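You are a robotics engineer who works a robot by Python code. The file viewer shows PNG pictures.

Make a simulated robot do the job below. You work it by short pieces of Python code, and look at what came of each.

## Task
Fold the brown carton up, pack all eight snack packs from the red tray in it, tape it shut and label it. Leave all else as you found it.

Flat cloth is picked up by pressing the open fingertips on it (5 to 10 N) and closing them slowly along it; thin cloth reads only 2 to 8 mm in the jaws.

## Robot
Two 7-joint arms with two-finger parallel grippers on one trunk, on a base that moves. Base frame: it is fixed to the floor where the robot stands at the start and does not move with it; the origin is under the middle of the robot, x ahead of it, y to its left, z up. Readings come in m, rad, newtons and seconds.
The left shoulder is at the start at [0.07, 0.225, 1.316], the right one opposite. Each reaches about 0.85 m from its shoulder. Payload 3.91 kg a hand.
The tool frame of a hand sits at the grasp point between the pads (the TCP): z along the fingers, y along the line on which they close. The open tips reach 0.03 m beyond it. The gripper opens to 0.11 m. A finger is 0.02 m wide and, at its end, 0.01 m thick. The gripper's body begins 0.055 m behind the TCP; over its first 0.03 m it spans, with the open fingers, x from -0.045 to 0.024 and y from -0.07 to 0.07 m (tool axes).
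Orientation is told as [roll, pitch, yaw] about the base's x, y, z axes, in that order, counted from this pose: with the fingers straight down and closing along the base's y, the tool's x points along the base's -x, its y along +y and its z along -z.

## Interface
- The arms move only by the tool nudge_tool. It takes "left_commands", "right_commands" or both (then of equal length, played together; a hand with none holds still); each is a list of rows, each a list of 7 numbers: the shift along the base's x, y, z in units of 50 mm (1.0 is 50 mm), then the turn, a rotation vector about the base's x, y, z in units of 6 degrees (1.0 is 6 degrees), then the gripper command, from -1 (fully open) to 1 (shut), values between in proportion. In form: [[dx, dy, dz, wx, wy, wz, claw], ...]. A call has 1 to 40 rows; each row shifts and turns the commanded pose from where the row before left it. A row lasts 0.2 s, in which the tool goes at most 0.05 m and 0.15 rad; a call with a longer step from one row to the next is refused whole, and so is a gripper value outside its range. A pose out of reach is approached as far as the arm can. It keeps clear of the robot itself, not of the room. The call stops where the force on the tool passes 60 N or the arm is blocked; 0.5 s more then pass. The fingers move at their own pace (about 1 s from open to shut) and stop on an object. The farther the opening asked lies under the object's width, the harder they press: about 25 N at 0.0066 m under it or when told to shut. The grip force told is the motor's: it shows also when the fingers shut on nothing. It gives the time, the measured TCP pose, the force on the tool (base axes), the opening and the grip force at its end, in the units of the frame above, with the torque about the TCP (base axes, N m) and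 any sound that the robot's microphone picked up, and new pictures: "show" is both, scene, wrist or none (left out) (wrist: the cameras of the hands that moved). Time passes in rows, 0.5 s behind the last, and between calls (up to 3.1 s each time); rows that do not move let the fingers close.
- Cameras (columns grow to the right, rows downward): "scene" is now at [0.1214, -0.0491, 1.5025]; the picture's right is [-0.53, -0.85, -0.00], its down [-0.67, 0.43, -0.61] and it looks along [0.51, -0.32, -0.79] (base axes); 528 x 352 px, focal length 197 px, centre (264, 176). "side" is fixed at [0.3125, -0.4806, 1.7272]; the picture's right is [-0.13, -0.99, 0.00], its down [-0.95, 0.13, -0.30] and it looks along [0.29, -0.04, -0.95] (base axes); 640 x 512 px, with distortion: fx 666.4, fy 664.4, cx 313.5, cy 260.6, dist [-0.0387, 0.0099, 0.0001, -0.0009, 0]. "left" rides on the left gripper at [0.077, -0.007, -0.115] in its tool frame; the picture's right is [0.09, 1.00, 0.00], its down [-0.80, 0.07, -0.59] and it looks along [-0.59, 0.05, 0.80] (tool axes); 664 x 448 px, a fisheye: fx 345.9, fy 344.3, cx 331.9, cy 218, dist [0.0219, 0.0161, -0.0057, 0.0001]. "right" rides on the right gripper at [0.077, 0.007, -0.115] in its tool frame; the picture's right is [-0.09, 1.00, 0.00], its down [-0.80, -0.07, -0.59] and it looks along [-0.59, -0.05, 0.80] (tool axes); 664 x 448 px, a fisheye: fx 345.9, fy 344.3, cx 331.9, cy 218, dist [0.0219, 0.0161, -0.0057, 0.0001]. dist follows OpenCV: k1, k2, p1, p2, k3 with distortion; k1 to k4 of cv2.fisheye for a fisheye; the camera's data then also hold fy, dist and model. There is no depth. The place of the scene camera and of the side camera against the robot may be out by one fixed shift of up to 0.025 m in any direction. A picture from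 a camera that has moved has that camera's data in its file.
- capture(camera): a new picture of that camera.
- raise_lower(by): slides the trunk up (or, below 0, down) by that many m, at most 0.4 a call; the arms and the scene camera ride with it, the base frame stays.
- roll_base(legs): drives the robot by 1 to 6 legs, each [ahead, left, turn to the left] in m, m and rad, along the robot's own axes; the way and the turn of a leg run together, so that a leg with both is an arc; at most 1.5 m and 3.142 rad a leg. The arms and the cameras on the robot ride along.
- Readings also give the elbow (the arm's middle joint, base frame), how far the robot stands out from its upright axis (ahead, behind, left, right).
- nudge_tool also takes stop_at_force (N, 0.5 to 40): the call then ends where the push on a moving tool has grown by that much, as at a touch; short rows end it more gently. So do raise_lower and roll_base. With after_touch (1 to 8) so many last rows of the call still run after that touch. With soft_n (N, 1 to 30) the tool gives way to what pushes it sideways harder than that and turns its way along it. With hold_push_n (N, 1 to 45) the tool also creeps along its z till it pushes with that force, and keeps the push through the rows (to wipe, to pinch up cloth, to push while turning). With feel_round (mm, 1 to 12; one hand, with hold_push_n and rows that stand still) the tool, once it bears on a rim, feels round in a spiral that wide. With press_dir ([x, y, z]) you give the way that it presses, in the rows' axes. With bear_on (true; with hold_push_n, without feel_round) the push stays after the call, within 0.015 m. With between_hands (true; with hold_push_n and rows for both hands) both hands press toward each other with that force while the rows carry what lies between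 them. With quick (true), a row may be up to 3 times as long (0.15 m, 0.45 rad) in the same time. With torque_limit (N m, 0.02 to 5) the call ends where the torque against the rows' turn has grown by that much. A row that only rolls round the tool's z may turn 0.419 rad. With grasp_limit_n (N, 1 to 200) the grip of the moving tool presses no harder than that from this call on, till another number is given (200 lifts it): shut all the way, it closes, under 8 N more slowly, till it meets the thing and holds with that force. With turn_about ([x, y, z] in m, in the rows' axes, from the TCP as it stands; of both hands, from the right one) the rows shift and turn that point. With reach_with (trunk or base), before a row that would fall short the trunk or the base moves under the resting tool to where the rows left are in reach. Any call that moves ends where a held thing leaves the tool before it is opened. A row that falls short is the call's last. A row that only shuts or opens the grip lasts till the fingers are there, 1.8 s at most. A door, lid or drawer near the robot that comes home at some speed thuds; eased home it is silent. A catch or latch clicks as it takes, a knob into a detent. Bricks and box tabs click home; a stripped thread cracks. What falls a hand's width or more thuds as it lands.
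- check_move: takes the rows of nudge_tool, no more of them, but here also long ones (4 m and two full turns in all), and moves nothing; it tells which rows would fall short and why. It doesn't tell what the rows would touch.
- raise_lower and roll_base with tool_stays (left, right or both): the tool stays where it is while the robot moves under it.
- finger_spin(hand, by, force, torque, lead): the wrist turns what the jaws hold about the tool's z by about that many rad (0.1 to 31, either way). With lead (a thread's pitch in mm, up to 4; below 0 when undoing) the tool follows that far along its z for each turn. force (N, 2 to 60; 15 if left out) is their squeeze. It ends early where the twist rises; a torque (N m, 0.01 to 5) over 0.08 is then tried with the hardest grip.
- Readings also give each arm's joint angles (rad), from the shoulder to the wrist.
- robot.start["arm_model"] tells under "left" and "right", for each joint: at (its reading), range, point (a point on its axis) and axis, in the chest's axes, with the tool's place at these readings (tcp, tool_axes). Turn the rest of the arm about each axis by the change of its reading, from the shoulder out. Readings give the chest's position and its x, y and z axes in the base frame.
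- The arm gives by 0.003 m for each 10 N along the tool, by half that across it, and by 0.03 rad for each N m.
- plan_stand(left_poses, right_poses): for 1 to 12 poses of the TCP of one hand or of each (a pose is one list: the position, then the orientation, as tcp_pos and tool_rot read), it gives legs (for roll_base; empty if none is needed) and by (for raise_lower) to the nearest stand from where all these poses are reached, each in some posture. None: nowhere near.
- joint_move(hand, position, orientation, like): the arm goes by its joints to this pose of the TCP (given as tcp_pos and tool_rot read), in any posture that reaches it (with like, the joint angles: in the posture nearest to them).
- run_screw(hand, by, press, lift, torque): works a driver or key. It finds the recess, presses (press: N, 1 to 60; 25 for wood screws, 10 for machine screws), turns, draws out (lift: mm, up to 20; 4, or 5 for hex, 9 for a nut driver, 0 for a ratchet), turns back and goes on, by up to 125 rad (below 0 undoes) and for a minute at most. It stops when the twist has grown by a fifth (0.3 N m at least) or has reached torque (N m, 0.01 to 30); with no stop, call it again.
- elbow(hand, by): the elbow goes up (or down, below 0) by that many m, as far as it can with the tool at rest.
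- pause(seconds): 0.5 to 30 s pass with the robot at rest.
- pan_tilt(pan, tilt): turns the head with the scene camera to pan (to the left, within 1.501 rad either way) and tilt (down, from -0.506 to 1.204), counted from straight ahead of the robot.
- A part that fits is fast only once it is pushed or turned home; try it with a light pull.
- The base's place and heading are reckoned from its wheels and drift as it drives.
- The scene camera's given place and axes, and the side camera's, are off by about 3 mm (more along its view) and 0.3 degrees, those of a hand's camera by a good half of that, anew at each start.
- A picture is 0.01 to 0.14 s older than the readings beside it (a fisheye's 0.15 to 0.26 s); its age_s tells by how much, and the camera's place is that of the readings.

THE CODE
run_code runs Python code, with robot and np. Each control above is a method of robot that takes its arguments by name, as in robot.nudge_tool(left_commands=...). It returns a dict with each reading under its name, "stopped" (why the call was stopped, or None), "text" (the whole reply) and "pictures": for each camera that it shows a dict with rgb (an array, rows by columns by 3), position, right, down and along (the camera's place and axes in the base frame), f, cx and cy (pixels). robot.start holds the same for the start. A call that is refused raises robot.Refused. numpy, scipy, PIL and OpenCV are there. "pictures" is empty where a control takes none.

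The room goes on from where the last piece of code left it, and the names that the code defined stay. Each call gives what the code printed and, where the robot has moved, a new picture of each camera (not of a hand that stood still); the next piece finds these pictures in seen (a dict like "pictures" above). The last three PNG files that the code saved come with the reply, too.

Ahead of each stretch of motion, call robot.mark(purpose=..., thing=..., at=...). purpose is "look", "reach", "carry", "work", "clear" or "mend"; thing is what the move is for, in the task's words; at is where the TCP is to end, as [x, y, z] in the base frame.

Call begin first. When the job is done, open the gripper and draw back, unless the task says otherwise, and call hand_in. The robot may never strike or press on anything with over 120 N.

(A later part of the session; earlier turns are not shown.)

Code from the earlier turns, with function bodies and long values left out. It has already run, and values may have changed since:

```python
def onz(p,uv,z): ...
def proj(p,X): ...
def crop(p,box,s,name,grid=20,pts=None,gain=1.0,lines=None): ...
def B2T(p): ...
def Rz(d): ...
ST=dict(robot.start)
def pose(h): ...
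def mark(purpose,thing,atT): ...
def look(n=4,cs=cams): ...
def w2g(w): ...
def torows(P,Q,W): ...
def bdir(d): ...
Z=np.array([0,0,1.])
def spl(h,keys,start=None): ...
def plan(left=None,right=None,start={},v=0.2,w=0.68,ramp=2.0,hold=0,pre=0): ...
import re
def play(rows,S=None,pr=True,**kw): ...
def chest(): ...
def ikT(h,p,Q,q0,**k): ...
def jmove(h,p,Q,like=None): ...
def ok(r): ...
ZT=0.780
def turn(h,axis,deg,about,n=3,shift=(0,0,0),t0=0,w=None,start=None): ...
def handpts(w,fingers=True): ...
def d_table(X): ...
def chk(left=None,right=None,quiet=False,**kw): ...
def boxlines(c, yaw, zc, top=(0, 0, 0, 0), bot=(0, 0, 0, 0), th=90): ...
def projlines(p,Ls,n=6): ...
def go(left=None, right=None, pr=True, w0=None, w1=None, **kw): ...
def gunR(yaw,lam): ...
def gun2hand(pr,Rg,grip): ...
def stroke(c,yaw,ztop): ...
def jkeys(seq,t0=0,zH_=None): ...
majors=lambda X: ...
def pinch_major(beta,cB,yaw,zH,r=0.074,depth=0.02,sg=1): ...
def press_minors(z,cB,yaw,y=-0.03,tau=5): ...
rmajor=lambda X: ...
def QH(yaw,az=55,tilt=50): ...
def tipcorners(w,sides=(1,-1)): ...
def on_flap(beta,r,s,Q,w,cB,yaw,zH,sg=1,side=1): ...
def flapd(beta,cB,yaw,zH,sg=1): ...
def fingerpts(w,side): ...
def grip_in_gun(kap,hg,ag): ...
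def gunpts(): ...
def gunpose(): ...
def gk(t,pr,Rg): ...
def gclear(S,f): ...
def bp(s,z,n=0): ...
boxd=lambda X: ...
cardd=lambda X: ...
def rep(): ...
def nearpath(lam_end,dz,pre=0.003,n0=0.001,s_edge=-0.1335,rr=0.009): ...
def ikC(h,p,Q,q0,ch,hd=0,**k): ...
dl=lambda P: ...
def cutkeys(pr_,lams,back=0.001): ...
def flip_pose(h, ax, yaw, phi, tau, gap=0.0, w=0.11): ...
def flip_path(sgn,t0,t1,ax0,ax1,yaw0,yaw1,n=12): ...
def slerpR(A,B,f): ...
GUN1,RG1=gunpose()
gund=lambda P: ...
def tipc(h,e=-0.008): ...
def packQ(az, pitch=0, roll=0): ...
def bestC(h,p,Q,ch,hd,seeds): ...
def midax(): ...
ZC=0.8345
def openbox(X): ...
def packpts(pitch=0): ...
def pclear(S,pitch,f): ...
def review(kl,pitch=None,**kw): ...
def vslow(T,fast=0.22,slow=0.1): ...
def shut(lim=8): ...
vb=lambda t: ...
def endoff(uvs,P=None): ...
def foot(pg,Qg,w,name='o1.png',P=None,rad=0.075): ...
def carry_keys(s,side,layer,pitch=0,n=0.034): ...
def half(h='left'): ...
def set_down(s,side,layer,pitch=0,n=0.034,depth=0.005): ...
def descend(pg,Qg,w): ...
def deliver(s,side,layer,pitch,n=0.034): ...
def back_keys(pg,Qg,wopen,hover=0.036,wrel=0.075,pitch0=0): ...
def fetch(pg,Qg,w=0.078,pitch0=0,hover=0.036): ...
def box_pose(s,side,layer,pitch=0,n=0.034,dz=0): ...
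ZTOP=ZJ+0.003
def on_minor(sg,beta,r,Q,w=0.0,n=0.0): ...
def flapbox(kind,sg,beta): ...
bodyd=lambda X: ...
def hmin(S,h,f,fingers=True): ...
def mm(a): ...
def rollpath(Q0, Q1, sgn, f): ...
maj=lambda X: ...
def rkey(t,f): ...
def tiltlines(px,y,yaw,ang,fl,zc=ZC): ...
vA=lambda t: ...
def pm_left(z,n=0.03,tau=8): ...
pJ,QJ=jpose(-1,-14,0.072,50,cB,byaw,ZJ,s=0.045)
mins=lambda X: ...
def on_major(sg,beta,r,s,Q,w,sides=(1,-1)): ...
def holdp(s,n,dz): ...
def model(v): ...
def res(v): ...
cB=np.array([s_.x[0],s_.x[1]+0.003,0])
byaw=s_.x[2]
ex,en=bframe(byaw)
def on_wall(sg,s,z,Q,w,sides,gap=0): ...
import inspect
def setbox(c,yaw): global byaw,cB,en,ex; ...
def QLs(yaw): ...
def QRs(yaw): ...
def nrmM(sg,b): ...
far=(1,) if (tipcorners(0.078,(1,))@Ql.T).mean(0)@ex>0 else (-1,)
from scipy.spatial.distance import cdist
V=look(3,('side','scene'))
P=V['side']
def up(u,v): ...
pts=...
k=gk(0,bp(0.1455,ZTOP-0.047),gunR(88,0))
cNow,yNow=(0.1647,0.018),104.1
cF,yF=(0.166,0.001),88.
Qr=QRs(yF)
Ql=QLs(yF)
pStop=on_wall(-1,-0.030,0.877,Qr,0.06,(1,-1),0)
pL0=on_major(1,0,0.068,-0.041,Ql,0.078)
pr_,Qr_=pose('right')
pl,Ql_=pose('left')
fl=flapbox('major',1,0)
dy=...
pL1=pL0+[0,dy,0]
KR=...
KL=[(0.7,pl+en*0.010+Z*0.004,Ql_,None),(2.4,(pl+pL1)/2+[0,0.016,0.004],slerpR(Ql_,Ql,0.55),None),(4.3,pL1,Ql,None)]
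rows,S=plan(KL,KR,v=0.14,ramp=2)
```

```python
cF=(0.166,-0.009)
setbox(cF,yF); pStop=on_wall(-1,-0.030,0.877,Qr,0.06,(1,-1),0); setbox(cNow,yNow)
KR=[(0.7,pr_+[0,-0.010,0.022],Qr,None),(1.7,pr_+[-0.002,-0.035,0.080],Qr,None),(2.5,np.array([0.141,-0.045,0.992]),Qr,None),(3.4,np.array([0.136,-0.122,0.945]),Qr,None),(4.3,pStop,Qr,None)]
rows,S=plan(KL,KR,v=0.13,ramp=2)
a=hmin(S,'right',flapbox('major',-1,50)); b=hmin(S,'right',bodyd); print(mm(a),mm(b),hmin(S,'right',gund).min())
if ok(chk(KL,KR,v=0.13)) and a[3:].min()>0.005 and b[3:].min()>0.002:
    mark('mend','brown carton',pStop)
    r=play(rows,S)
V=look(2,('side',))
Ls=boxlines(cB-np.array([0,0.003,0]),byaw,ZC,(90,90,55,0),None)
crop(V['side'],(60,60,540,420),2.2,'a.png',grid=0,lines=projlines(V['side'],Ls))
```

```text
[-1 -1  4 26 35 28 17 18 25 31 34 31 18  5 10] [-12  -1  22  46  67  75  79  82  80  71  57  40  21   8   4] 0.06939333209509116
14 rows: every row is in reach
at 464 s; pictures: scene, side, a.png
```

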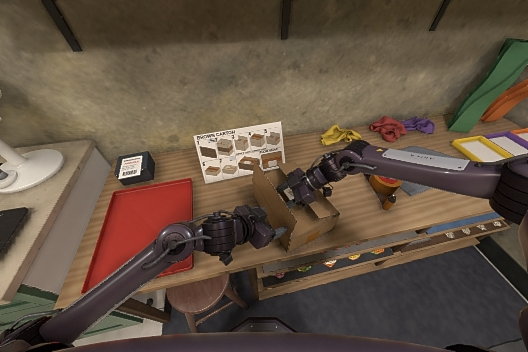

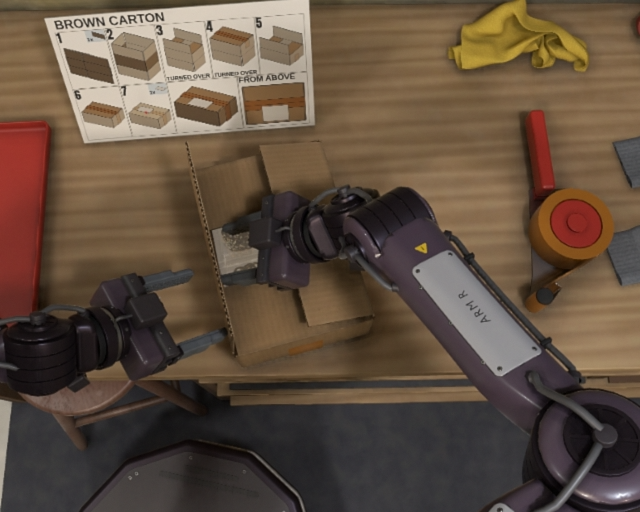

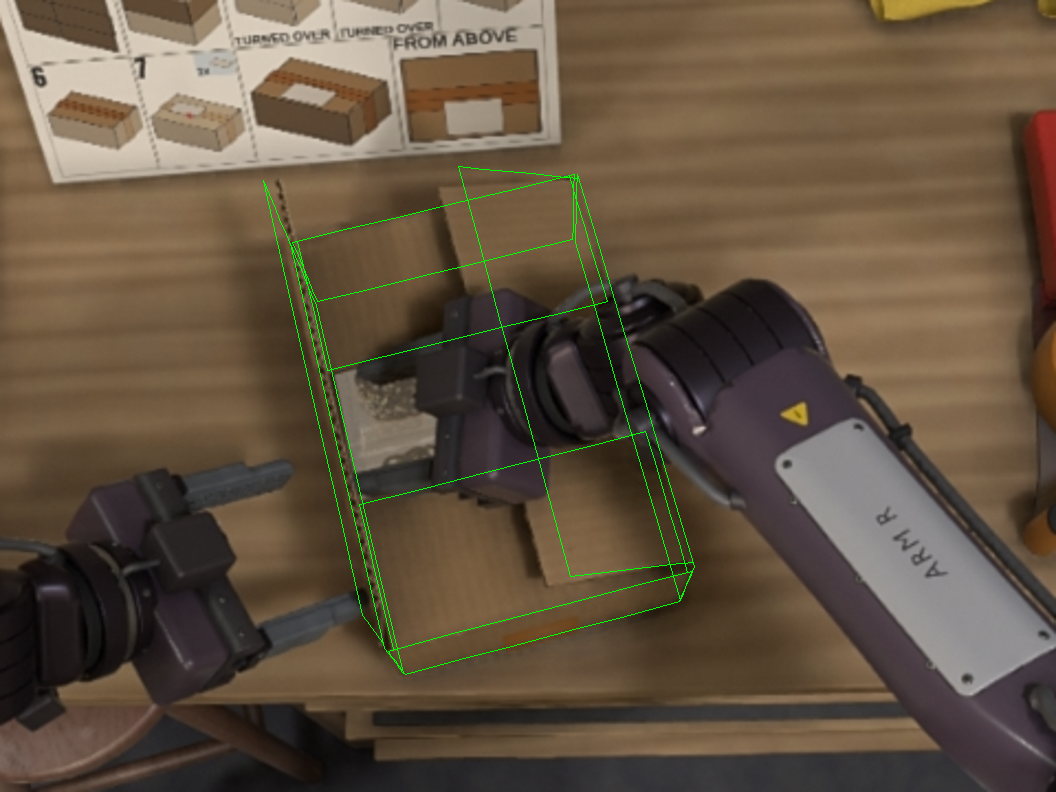

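```python
KR=[(0.7,pr_+[0,-0.010,0.022],Qr,None),(1.7,pr_+[-0.002,-0.035,0.080],Qr,None),(2.5,np.array([0.141,-0.045,0.992]),Qr,None),(3.4,np.array([0.136,-0.124,0.945]),Qr,None),(4.3,pStop+[0,-0.002,0],Qr,None)]
rows,S=plan(KL,KR,v=0.13,ramp=2)
a=hmin(S,'right',flapbox('major',-1,50)); b=hmin(S,'right',bodyd); print(mm(a),mm(b))
if ok(chk(KL,KR,v=0.13)) and a[3:].min()>0.005 and b[3:].min()>0.002:
    mark('mend','brown carton',pStop)
    r=play(rows,S)
V=look(2,('side',))
Ls=boxlines(cB-np.array([0,0.003,0]),byaw,ZC,(90,90,55,0),None)
crop(V['side'],(60,60,540,420),2.2,'a.png',grid=0,lines=projlines(V['side'],Ls))
```

```text
[-1 -1  4 27 35 28 17 18 25 32 35 32 19  7 12] [-12   0  23  46  67  75  79  82  80  71  57  41  22   9   6]
14 rows: every row is in reach
t=468.1 stopped=None
 l p=[0.1342 0.156  0.9642] z=[-0.01 -0.77 -0.64] x=[ 0.02  0.64 -0.77] F=[-0.2 -0.4 -0.9] M=[ 0.    0.   -0.04] w=0.0779 g=0.0 q=[ 0.57  0.62 -0.59  1.85 -1.23 -0.17  0.83]
 r p=[ 0.1319 -0.1275  0.8845] z=[ 0.03  0.77 -0.64] x=[-0.03 -0.64 -0.77] F=[ 0.1 -0.6  0. ] M=[ 0.02  0.03 -0.02] w=0.0600 g=0.1 q=[ 1.49  0.85 -2.04  1.14 -0.79  1.02  0.35]
 | left joints allow a turn about the tool's z of: [4.014, -2.269] right joints allow a turn about the tool's z of: [3.142, -3.84] stops so far: 3, the hardest at 62 N
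   left off by [ 4.9  0.3 -2.5] mm 1.0 deg
   right off by [-3.   5.1 -5.2] mm 0.4 deg
at 468 s; pictures: scene, right, left, side, a.png
```

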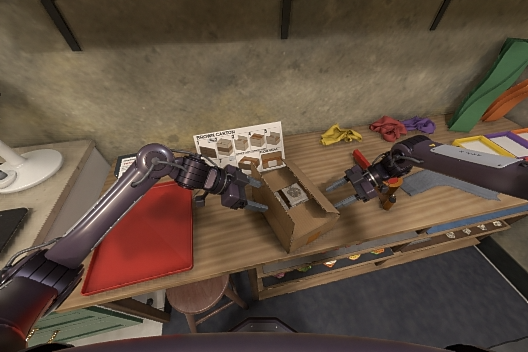

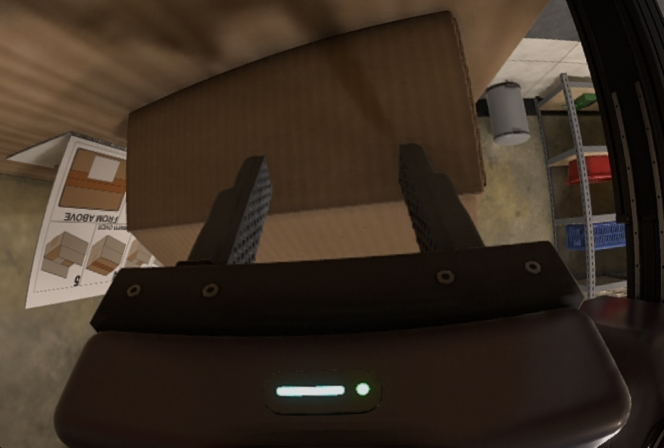

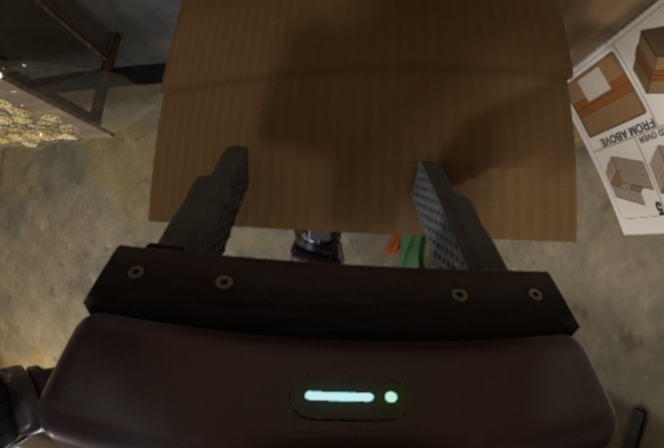

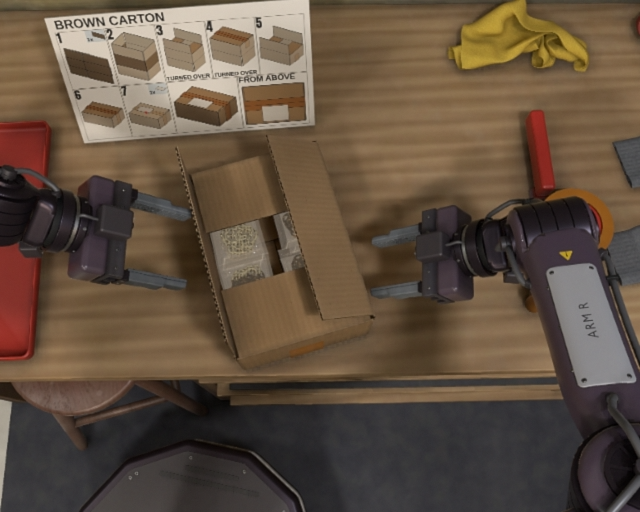

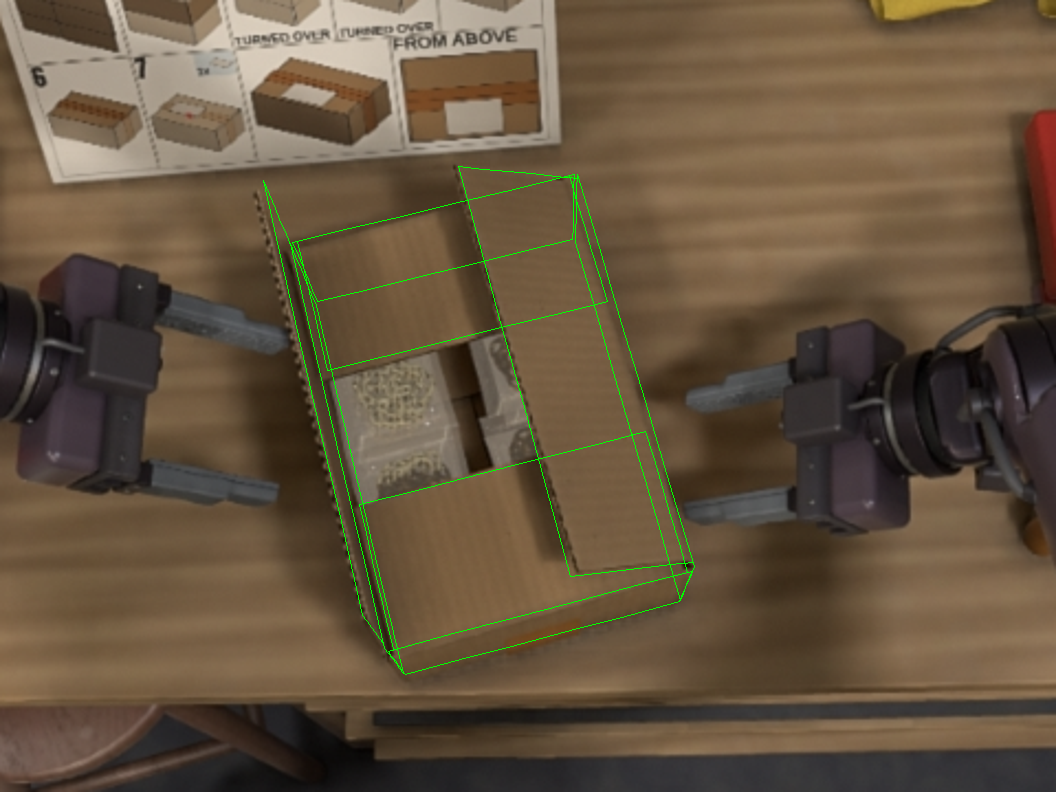

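```python
cF,yF=np.array([0.157,-0.002]),88.
KL=[];KR=[]
for t,u,be,sl in [(1,0.0,3,0.022),(2,0.25,12,0.010),(3,0.5,17,0.008),(4,0.75,22,0.008),(5,1.0,28,0.008)]:
    setbox(np.array(cNow)+(cF-cNow)*u,yNow+(yF-yNow)*u)
    KL.append((t,on_major(1,be,0.068,sl,Ql,0.078,far),Ql,None))
    KR.append((t,on_wall(-1,-0.093,0.875,Qr,0.06,(1,),0),Qr,None))
    print(KL[-1][1].round(4),KR[-1][1].round(4))
print(pose('left')[0],pose('right')[0])
if ok(chk(KL,KR,v=0.025)):
    mark('work','brown carton',KL[-1][1])
    r=go(KL,KR,v=0.025,ramp=1,stop_at_force=14)
V=look(2,('side',))
Ls=boxlines(cB-np.array([0,0.003,0]),byaw,ZC,(90,90,55,28),None)
crop(V['side'],(60,60,540,420),2.2,'a.png',grid=0,lines=projlines(V['side'],Ls))
```

```text
[0.1205 0.1415 0.9669] [ 0.1317 -0.1263  0.8877]
[0.1155 0.1235 0.9666] [ 0.1216 -0.1262  0.8877]
[0.1182 0.1122 0.9659] [ 0.1118 -0.1255  0.8877]
[0.1221 0.1007 0.9648] [ 0.1024 -0.1242  0.8877]
[0.1251 0.0873 0.9633] [ 0.0936 -0.1225  0.8877]
[0.1342 0.156  0.9642] [ 0.1319 -0.1275  0.8845]
17 rows: every row is in reach
t=471.8 stopped=None
 l p=[0.1267 0.0883 0.9647] z=[-0.01 -0.76 -0.64] x=[ 0.02  0.64 -0.76] F=[3.7 5.1 1.3] M=[ 0.02 -0.09  0.39] w=0.0789 g=1.9 q=[ 0.65  0.45 -0.7   1.76 -1.2  -0.3   0.87]
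 r p=[ 0.0945 -0.1264  0.8911] z=[ 0.02  0.76 -0.65] x=[-0.03 -0.65 -0.76] F=[-3.7 -6.2 -0.9] M=[-0.07  0.08  0.37] w=0.0607 g=1.6 q=[ 1.55  0.98 -2.09  1.34 -0.78  0.95  0.36]
 | left joints allow a turn about the tool's z of: [4.189, -2.269] right joints allow a turn about the tool's z of: [2.967, -3.665] stops so far: 3, the hardest at 62 N
   left off by [1.6 1.  1.4] mm 1.2 deg
   right off by [ 1.  -3.9  3.4] mm 0.6 deg
at 472 s; pictures: scene, right, left, side, a.png
```

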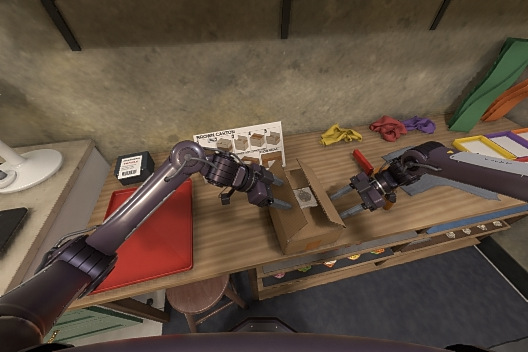

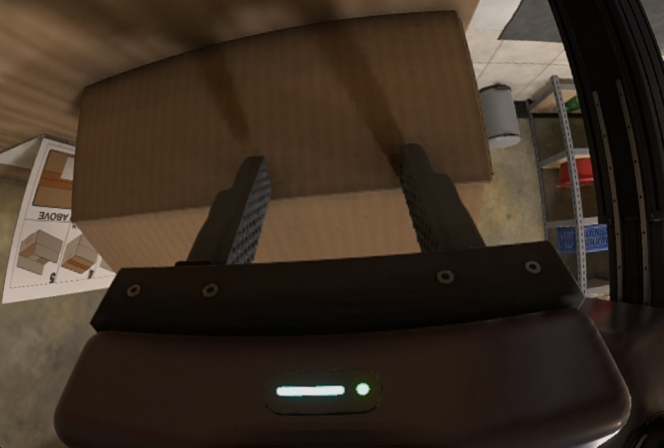

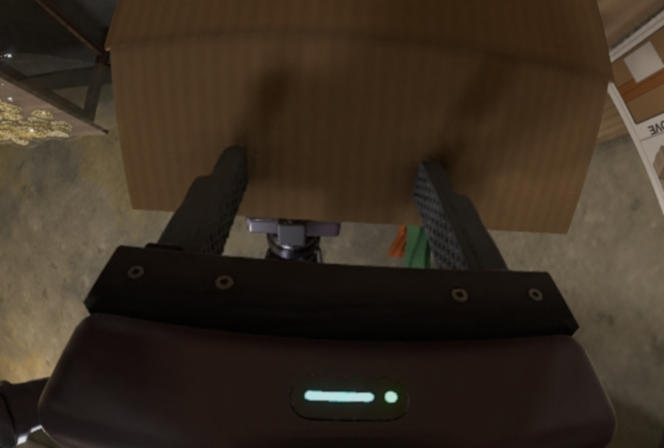

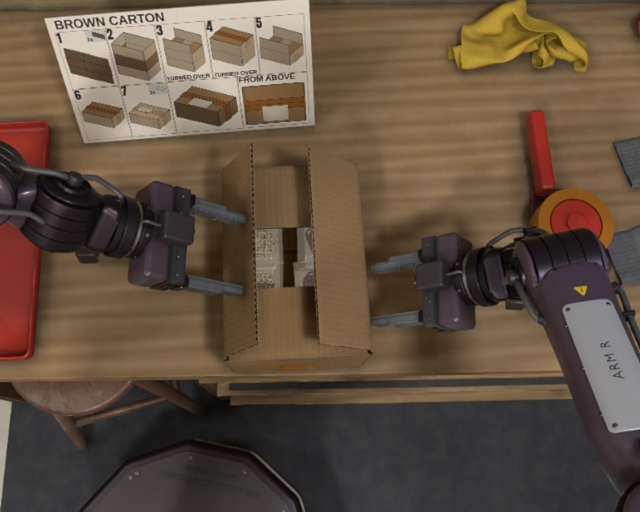

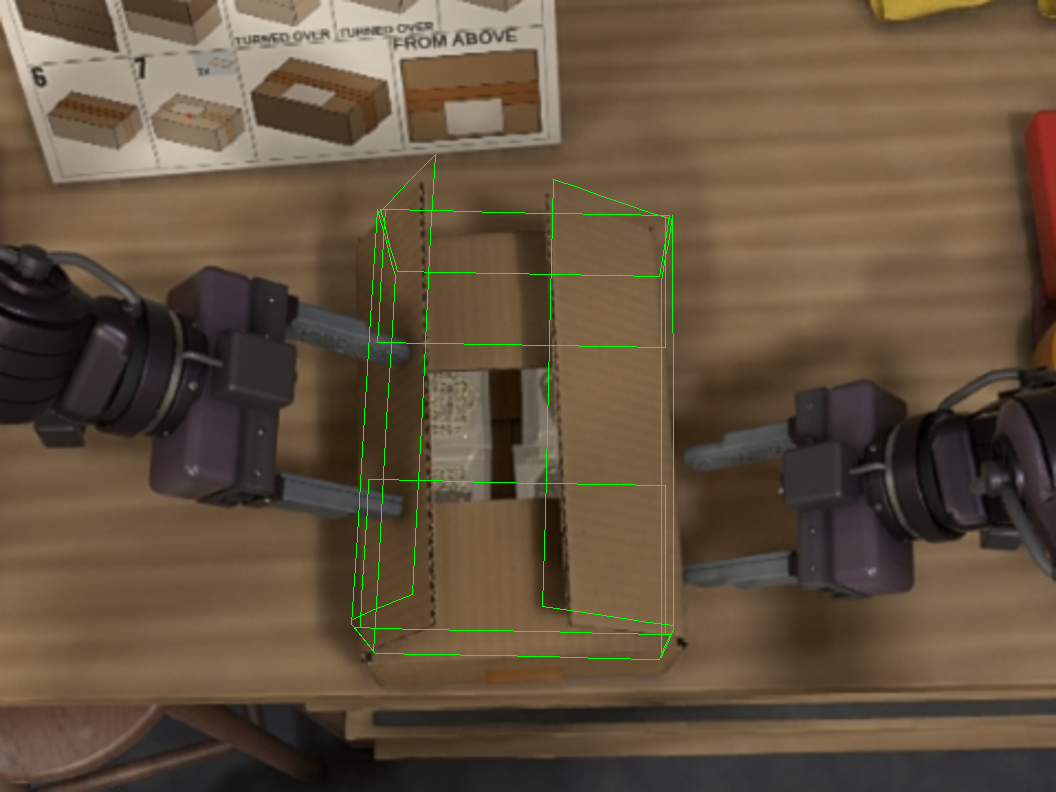

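```python
from scipy.optimize import least_squares
V=look(3,('side',)); P=V['side']
crop(P,(205,130,385,385),4.2,'a.png',grid=20,gain=1.3)
def up2(u,v): return ((u+0.5)/2.2+60-0.5,(v+0.5)/2.2+60-0.5)
for k,(uv,z) in {'fl':(up2(358,238),0.886),'nl':(up2(364,658),0.886),'nr':(up2(684,643),0.886),'fr':(up2(660,221),0.886)}.items(): print(k,np.round(onz(P,uv,z),4))
setbox((0.1435,0.000),92.5)
Ls=boxlines(cB-np.array([0,0.003,0]),byaw,ZC,(90,90,55,30),None)
crop(P,(205,130,385,385),4.2,'b.png',grid=0,gain=1.3,lines=projlines(P,Ls))
```

```text
fl [0.2714 0.0938 0.886 ]
nl [0.0101 0.0837 0.886 ]
nr [ 0.0161 -0.0984  0.886 ]
fr [ 0.2803 -0.0937  0.886 ]
at 472 s; pictures: a.png, b.png
```

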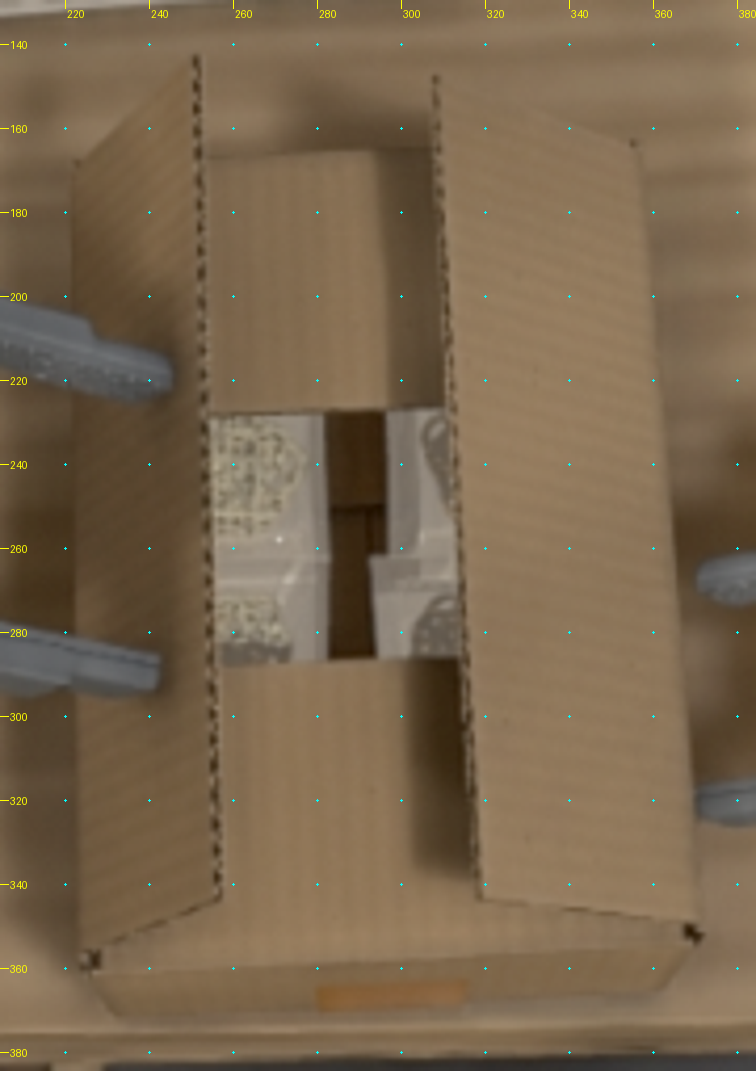

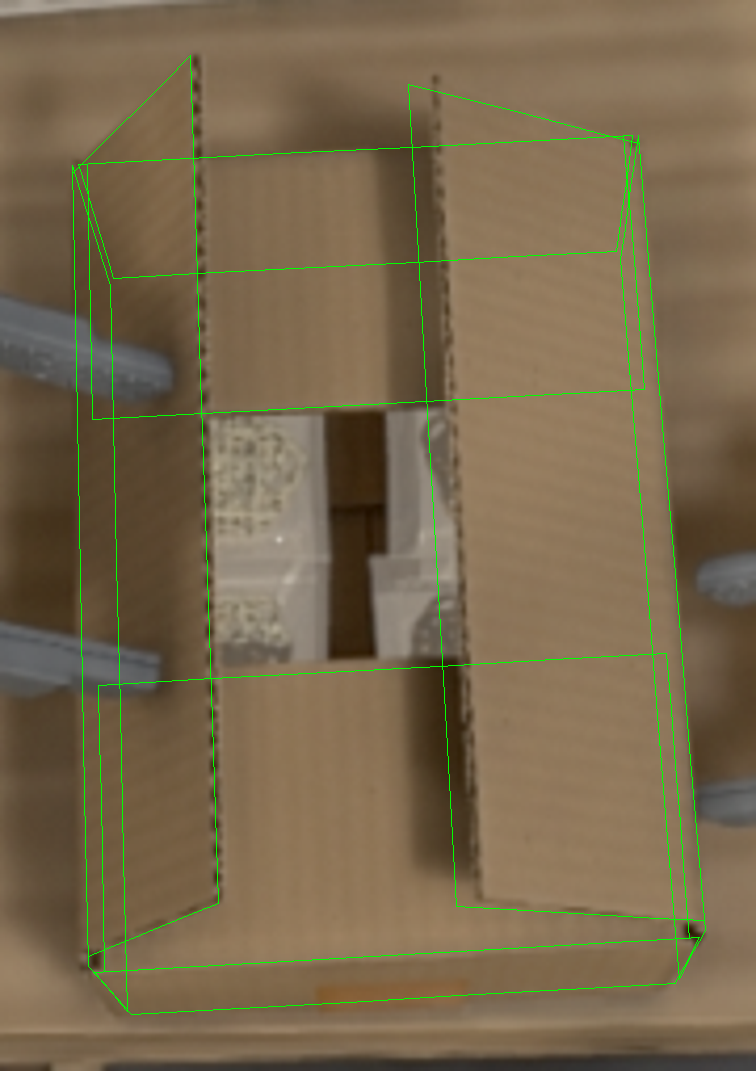

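```python
setbox((0.1435,0.000),92.2)
Ql=QLs(byaw); Qr=Rz(byaw-90)@QJ
pl,Ql_=pose('left'); pr_,Qr_=pose('right')
tipL=pl+(tipcorners(0.078,far)@Ql_.T).mean(0); tipR=pr_+(tipcorners(0.06,(1,))@Qr_.T).mean(0)
sLf=(tipL-bp(0,0))@ex; print('far tip s',sLf,'right near tip s,n',(tipR-bp(0,0))@ex,(tipR-bp(0,0))@en)
print('model now',on_major(1,29,0.068,sLf,Ql_,0.078,far),pl)
sL=sLf-0.043
KL=[(t,on_major(1,be,0.068,sL,Ql,0.078),Ql,None) for t,be in ((1,42),(2,56),(3,70),(4,81),(4.8,89))]
pRs=tipR-(tipcorners(0.06,(1,))@Qr.T).mean(0)
KR=[(1.5,pRs,Qr,None),(4.8,pRs,Qr,None)]
if ok(chk(KL,KR,v=0.06)):
    mark('work','brown carton',KL[-1][1])
    r=go(KL,KR,v=0.06,ramp=1.5)
    print('left dz',((pose('left')[0]-on_major(1,90,0.068,sL,Ql,0.078))*1000).round(1))
V=look(2,('side',)); P=V['side']
Ls=boxlines(cB-np.array([0,0.003,0]),byaw,ZC,(90,90,52,90),None)
crop(P,(205,130,385,385),4.2,'b.png',grid=0,gain=1.3,lines=projlines(P,Ls))
```

```text
far tip s 0.028442499766087512 right near tip s,n -0.08608625020751612 -0.09906216384901412
model now [0.1266 0.0887 0.9628] [0.1267 0.0883 0.9647]
8 rows: every row is in reach
t=473.8 stopped=None
 l p=[0.1261 0.0376 0.9186] z=[ 0.01 -0.77 -0.64] x=[-0.02  0.64 -0.77] F=[1.3 2.5 4.5] M=[-0.06 -0.16  0.11] w=0.0779 g=0.3 q=[ 0.63  0.33 -0.81  1.6  -1.03 -0.37  0.75]
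 r p=[ 0.0945 -0.1243  0.8909] z=[-0.01  0.77 -0.64] x=[ 0.01 -0.64 -0.77] F=[-0.4 -5.4  2.3] M=[-0.02  0.01 -0.13] w=0.0601 g=0.0 q=[ 1.56  0.94 -2.12  1.3  -0.79  0.99  0.32]
 | left joints allow a turn about the tool's z of: [4.712, -2.618] right joints allow a turn about the tool's z of: [3.142, -3.665] stops so far: 3, the hardest at 62 N
   left off by [-1.3 -1.7  2.2] mm 1.1 deg
   right off by [-1.4 -0.  -0.3] mm 0.8 deg
left dz [-1.3 -1.7  3.4]
at 474 s; pictures: scene, right, left, side, b.png
```

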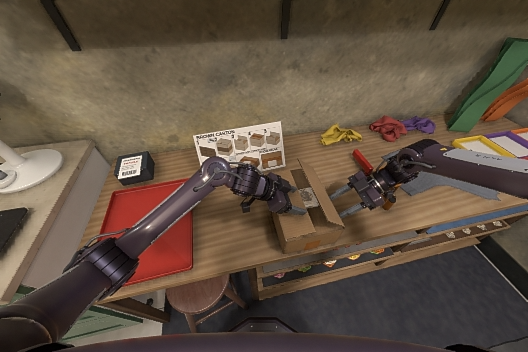

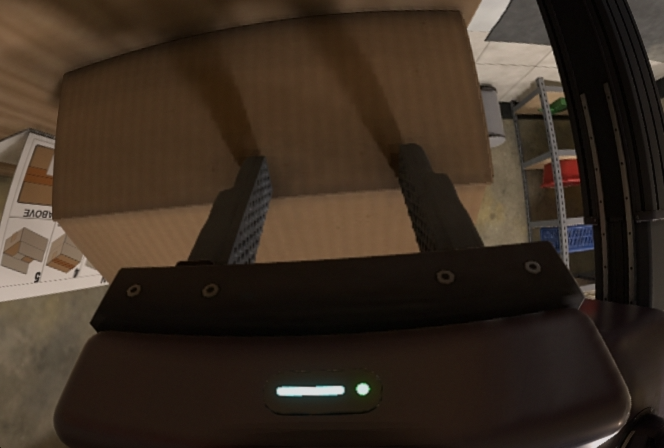

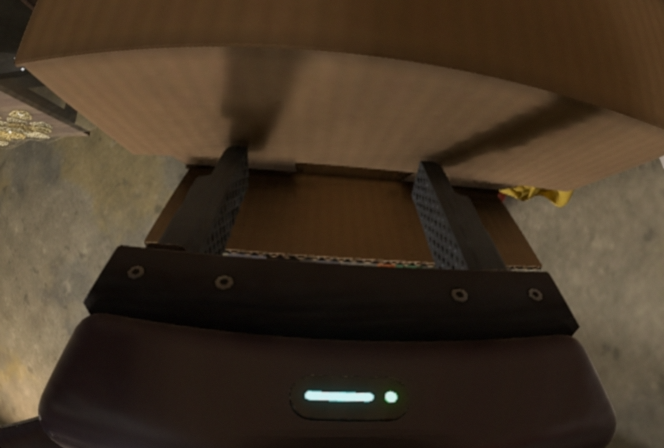

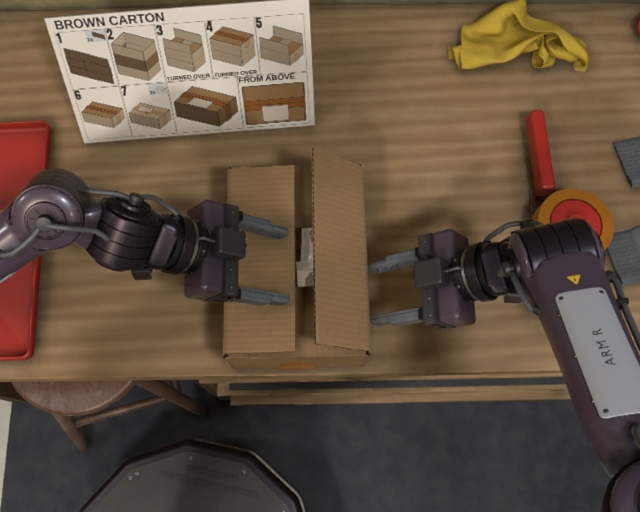

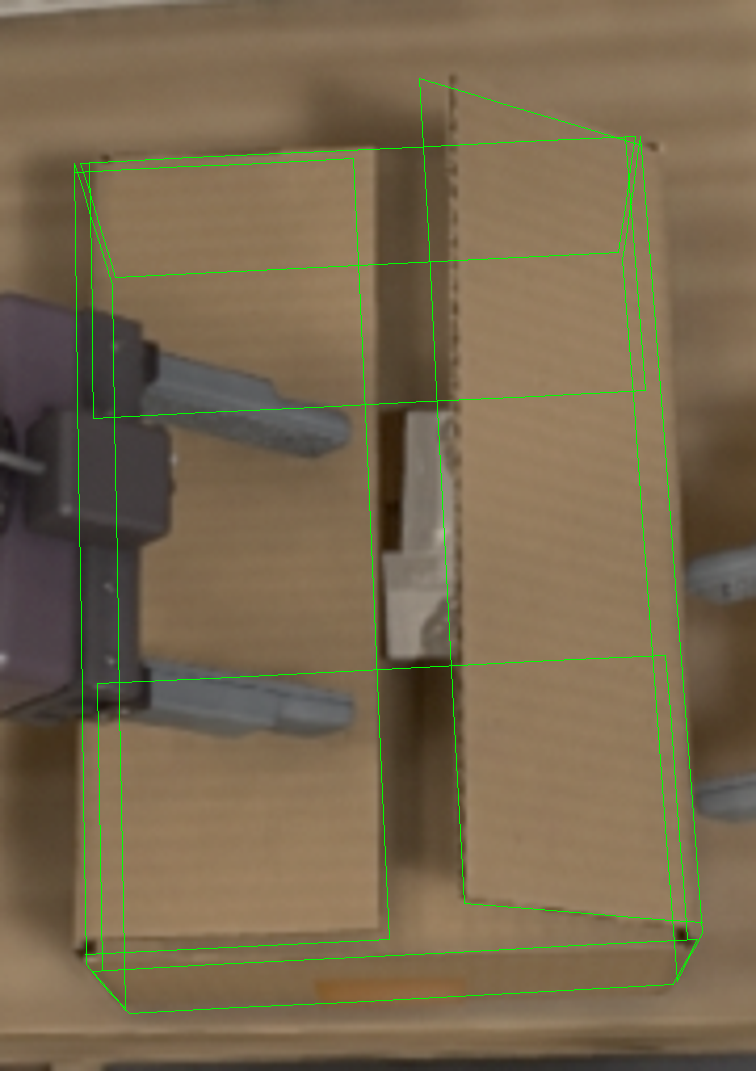

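```python
setbox((0.145,-0.002),90.3)
Qr=Rz(byaw-90)@QJ; Qh=QH(byaw)
pl,Ql_=pose('left'); pr_,Qr_=pose('right')
C=tipcorners(0.078,far)@Ql_.T; tl=pl+C[C[:,2]<C[:,2].min()+0.003].mean(0); print('far tip',(tl-bp(0,ZTOP))@np.c_[ex,en,Z])
Ch=tipcorners(0.078,far)@Qh.T; th_=Ch[Ch[:,2]<Ch[:,2].min()+0.003].mean(0)
tl_end=bp((tl-bp(0,0))@ex-0.004,ZTOP+0.002,0.025)
pH=tl_end-th_
Cn=tipcorners(0.078,(-far[0],))@Qh.T; print('near tip',(pH+Cn[Cn[:,2]<Cn[:,2].min()+0.003].mean(0)-bp(0,ZTOP))@np.c_[ex,en,Z])
sR=0.058
KR=[(0.6,pr_-en*0.007+Z*0.014+ex*0.006,Qr,None),
    (1.5,on_major(-1,48,0.018,0.0,Qr,0.06)+nrmM(-1,48)*0.013,Qr,None),
    (2.6,on_major(-1,48,0.062,sR-0.004,Qr,0.06)+nrmM(-1,48)*0.008,Qr,None),
    (3.2,on_major(-1,58,0.070,sR,Qr,0.06),Qr,None),
    (3.9,on_major(-1,73,0.070,sR,Qr,0.06),Qr,None),
    (4.7,on_major(-1,90.5,0.070,sR,Qr,0.06),Qr,None)]
KLt=[]
for u in (0.33,0.67,1.0):
    Q=slerpR(Ql_,Qh,u); C=tipcorners(0.078,far)@Q.T
    KLt.append((u*2,tl+(tl_end-tl)*u+Z*0.001*np.sin(np.pi*u)-C[C[:,2]<C[:,2].min()+0.003].mean(0),Q,None))
rowsR,SR=plan(None,KR,v=0.11,ramp=2); rowsL,SL=plan(KLt,None,v=0.08,w=0.5,ramp=1.5)
PLn=pl+handpts(0.078)@Ql_.T; PRe=KR[-1][1]+handpts(0.06)@Qr.T
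g1=np.array([cdist(p+handpts(w)@q.T,PLn).min() for p,q,w in zip(*SR['right'])]); g2=np.array([cdist(p+handpts(w)@q.T,PRe).min() for p,q,w in zip(*SL['left'])])
print(mm(g1),mm(g2)); print(mm(hmin(SR,'right',flapbox('major',-1,50))),mm(hmin(SR,'right',bodyd)))
good=ok(chk(None,KR,v=0.11)) and ok(chk(KLt,None,v=0.08,w=0.5)) and min(g1.min(),g2.min())>0.012
if good:
    nR,nL=len(rowsR['right']),len(rowsL['left'])
    rows={'right':rowsR['right']+[[0,0,0,0,0,0,w2g(0.06)]]*nL,'left':[[0,0,0,0,0,0,w2g(0.078)]]*nR+rowsL['left']}
    mark('work','brown carton',KR[-1][1])
    r=play(rows,{'right':SR['right'],'left':SL['left']})
    print('left dz',mm(pose('left')[0]-pH+Z*0.002),'right dz',mm(pose('right')[0]-on_major(-1,90,0.070,sR,Qr,0.06)))
V=look(2,('side',)); P=V['side']
Ls=boxlines(cB-np.array([0,0.003,0]),byaw,ZC,(90,90,90,90),None)
crop(P,(205,130,385,385),4.2,'b.png',grid=0,gain=1.3,lines=projlines(P,Ls))
```

```text
far tip [0.0245 0.0231 0.0033]
near tip [-0.0499 -0.0243  0.002 ]
[107 110 106  99  93  88  82  73  58  38  21  19] [19 20 20 20 20 21 21 21]
[ 7  6 13 12 13 14 15 14  2  2  2  0] [-1  7 16 15 22 30 39 46 46 35 15  5]
11 rows: every row is in reach
7 rows: every row is in reach
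t=477.8 stopped=None
 l p=[0.1203 0.0116 0.9163] z=[ 0.44 -0.63 -0.64] x=[-0.37  0.52 -0.77] F=[0.2 0.3 2.9] M=[ 0.06 -0.16  0.03] w=0.0779 g=0.4 q=[ 0.47  0.27 -0.98  1.79 -0.4  -0.92  0.83]
 r p=[ 0.2017 -0.0387  0.9152] z=[ 0.    0.77 -0.64] x=[ 0.   -0.64 -0.77] F=[-0.7 -0.2  4. ] M=[ 0.08  0.08 -0.01] w=0.0599 g=0.1 q=[ 1.5   0.6  -1.97  1.02 -0.79  1.    0.48]
 | left joints allow a turn about the tool's z of: [5.585, -1.571] right joints allow a turn about the tool's z of: [2.967, -4.189] stops so far: 3, the hardest at 62 N
   right off by [-1.4  0.8  0.6] mm 0.3 deg
   left off by [-0.1 -0.7 -0.9] mm 0.2 deg
left dz [ 0 -1  1] right dz [-1  1  0]
at 478 s; pictures: scene, right, left, side, b.png
```

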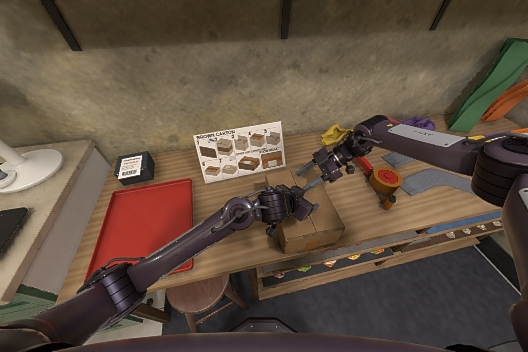

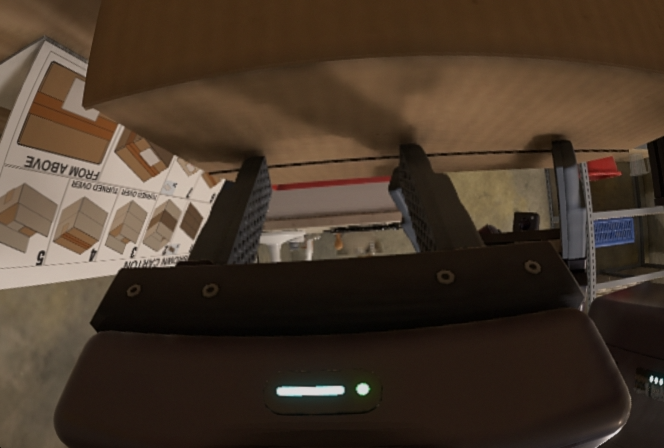

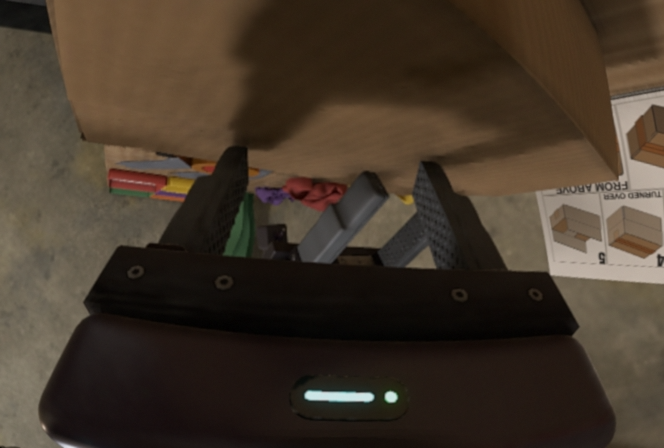

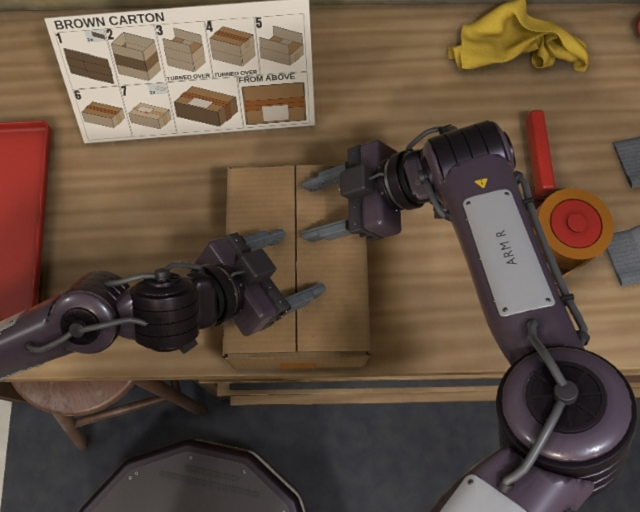

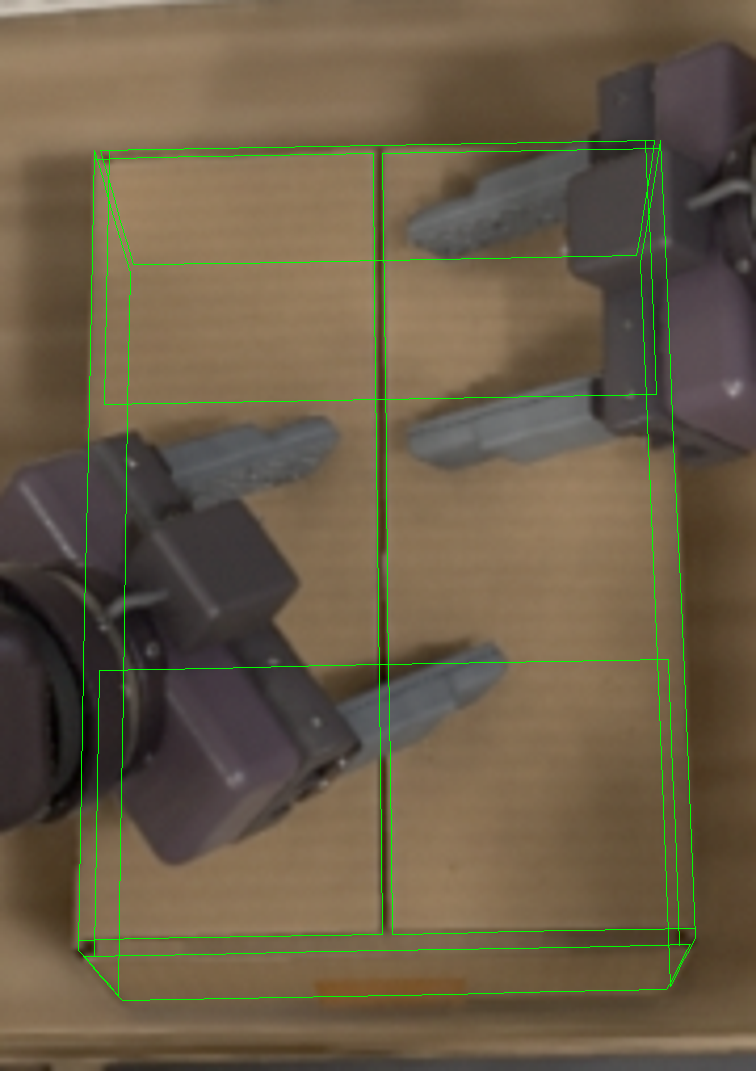

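```python
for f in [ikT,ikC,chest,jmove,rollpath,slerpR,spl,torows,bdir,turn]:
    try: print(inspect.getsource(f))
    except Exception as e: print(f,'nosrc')
for h in ('left','right'): print(h,[np.round(j['range'],2).tolist() for j in robot.start['arm_model'][h]['joints']] if 'joints' in robot.start['arm_model'][h] else robot.start['arm_model'][h].keys())
print(ST['stands out'],B2T(ST['chest position']))
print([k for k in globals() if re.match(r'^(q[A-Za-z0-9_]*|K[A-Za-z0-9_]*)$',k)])
```

```text
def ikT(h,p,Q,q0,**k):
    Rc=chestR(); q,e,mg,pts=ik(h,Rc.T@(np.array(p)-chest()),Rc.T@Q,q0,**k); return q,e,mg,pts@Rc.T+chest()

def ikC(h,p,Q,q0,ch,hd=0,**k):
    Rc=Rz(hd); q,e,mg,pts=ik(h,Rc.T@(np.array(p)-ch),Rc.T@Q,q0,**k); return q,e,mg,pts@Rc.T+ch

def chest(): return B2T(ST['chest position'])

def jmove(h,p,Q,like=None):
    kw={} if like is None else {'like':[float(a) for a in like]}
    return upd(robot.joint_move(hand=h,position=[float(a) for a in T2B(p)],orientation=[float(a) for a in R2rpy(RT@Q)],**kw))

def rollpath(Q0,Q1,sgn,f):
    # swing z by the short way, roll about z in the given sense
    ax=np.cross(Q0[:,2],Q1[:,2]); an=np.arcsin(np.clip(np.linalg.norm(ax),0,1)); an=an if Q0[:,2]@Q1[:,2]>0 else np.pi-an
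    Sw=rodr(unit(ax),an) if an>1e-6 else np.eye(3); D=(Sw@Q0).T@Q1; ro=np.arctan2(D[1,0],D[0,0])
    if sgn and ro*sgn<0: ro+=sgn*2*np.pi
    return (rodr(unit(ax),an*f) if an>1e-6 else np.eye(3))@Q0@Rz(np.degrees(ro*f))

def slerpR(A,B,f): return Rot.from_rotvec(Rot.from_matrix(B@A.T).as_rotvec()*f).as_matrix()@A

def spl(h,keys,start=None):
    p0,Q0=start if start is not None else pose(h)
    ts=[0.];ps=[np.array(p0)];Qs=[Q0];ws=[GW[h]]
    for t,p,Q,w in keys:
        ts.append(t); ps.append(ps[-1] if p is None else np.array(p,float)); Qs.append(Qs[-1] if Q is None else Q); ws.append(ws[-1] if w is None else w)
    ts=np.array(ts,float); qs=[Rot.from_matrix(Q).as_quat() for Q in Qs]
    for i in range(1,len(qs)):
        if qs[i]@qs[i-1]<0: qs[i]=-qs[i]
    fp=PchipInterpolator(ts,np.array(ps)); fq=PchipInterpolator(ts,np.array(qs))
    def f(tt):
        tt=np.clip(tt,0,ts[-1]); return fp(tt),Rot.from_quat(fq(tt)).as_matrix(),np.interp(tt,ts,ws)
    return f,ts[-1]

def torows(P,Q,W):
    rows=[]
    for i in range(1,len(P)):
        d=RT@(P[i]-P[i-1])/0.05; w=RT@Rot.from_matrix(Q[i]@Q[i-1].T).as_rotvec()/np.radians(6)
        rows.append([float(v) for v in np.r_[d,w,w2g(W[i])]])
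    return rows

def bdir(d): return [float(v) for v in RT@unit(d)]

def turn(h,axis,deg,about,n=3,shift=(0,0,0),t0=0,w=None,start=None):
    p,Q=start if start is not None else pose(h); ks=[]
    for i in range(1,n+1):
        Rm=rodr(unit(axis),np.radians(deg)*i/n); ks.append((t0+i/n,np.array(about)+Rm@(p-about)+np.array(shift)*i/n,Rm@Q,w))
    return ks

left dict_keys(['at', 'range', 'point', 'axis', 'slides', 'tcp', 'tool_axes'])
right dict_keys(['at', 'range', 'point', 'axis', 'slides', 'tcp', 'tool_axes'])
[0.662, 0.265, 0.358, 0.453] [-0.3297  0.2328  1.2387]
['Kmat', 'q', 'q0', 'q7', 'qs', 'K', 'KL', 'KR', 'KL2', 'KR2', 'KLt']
at 478 s; pictures: none, as the robot has not moved
```

```python
print(np.round(robot.start['arm_model']['right']['range'],2).tolist()); print(np.round(robot.start['arm_model']['left']['range'],2).tolist())
V=look(3,('side','scene'))
G=GUN1+gunpts()@RG1.T
crop(V['side'],(480,90,640,330),4,'a.png',grid=20,pts=proj(V['side'],G))
crop(V['scene'],(330,130,440,230),7,'b.png',grid=20,pts=proj(V['scene'],G))
```

```text
[[-1.15, 2.97], [-0.4, 2.57], [-2.57, 2.57], [0.03, 2.51], [-1.47, 1.47], [-2.01, 2.01], [-3.0, 3.0]]
[[-1.15, 2.97], [-0.4, 2.57], [-2.57, 2.57], [0.03, 2.51], [-1.47, 1.47], [-2.01, 2.01], [-3.0, 3.0]]
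at 478 s; pictures: a.png, b.png
```

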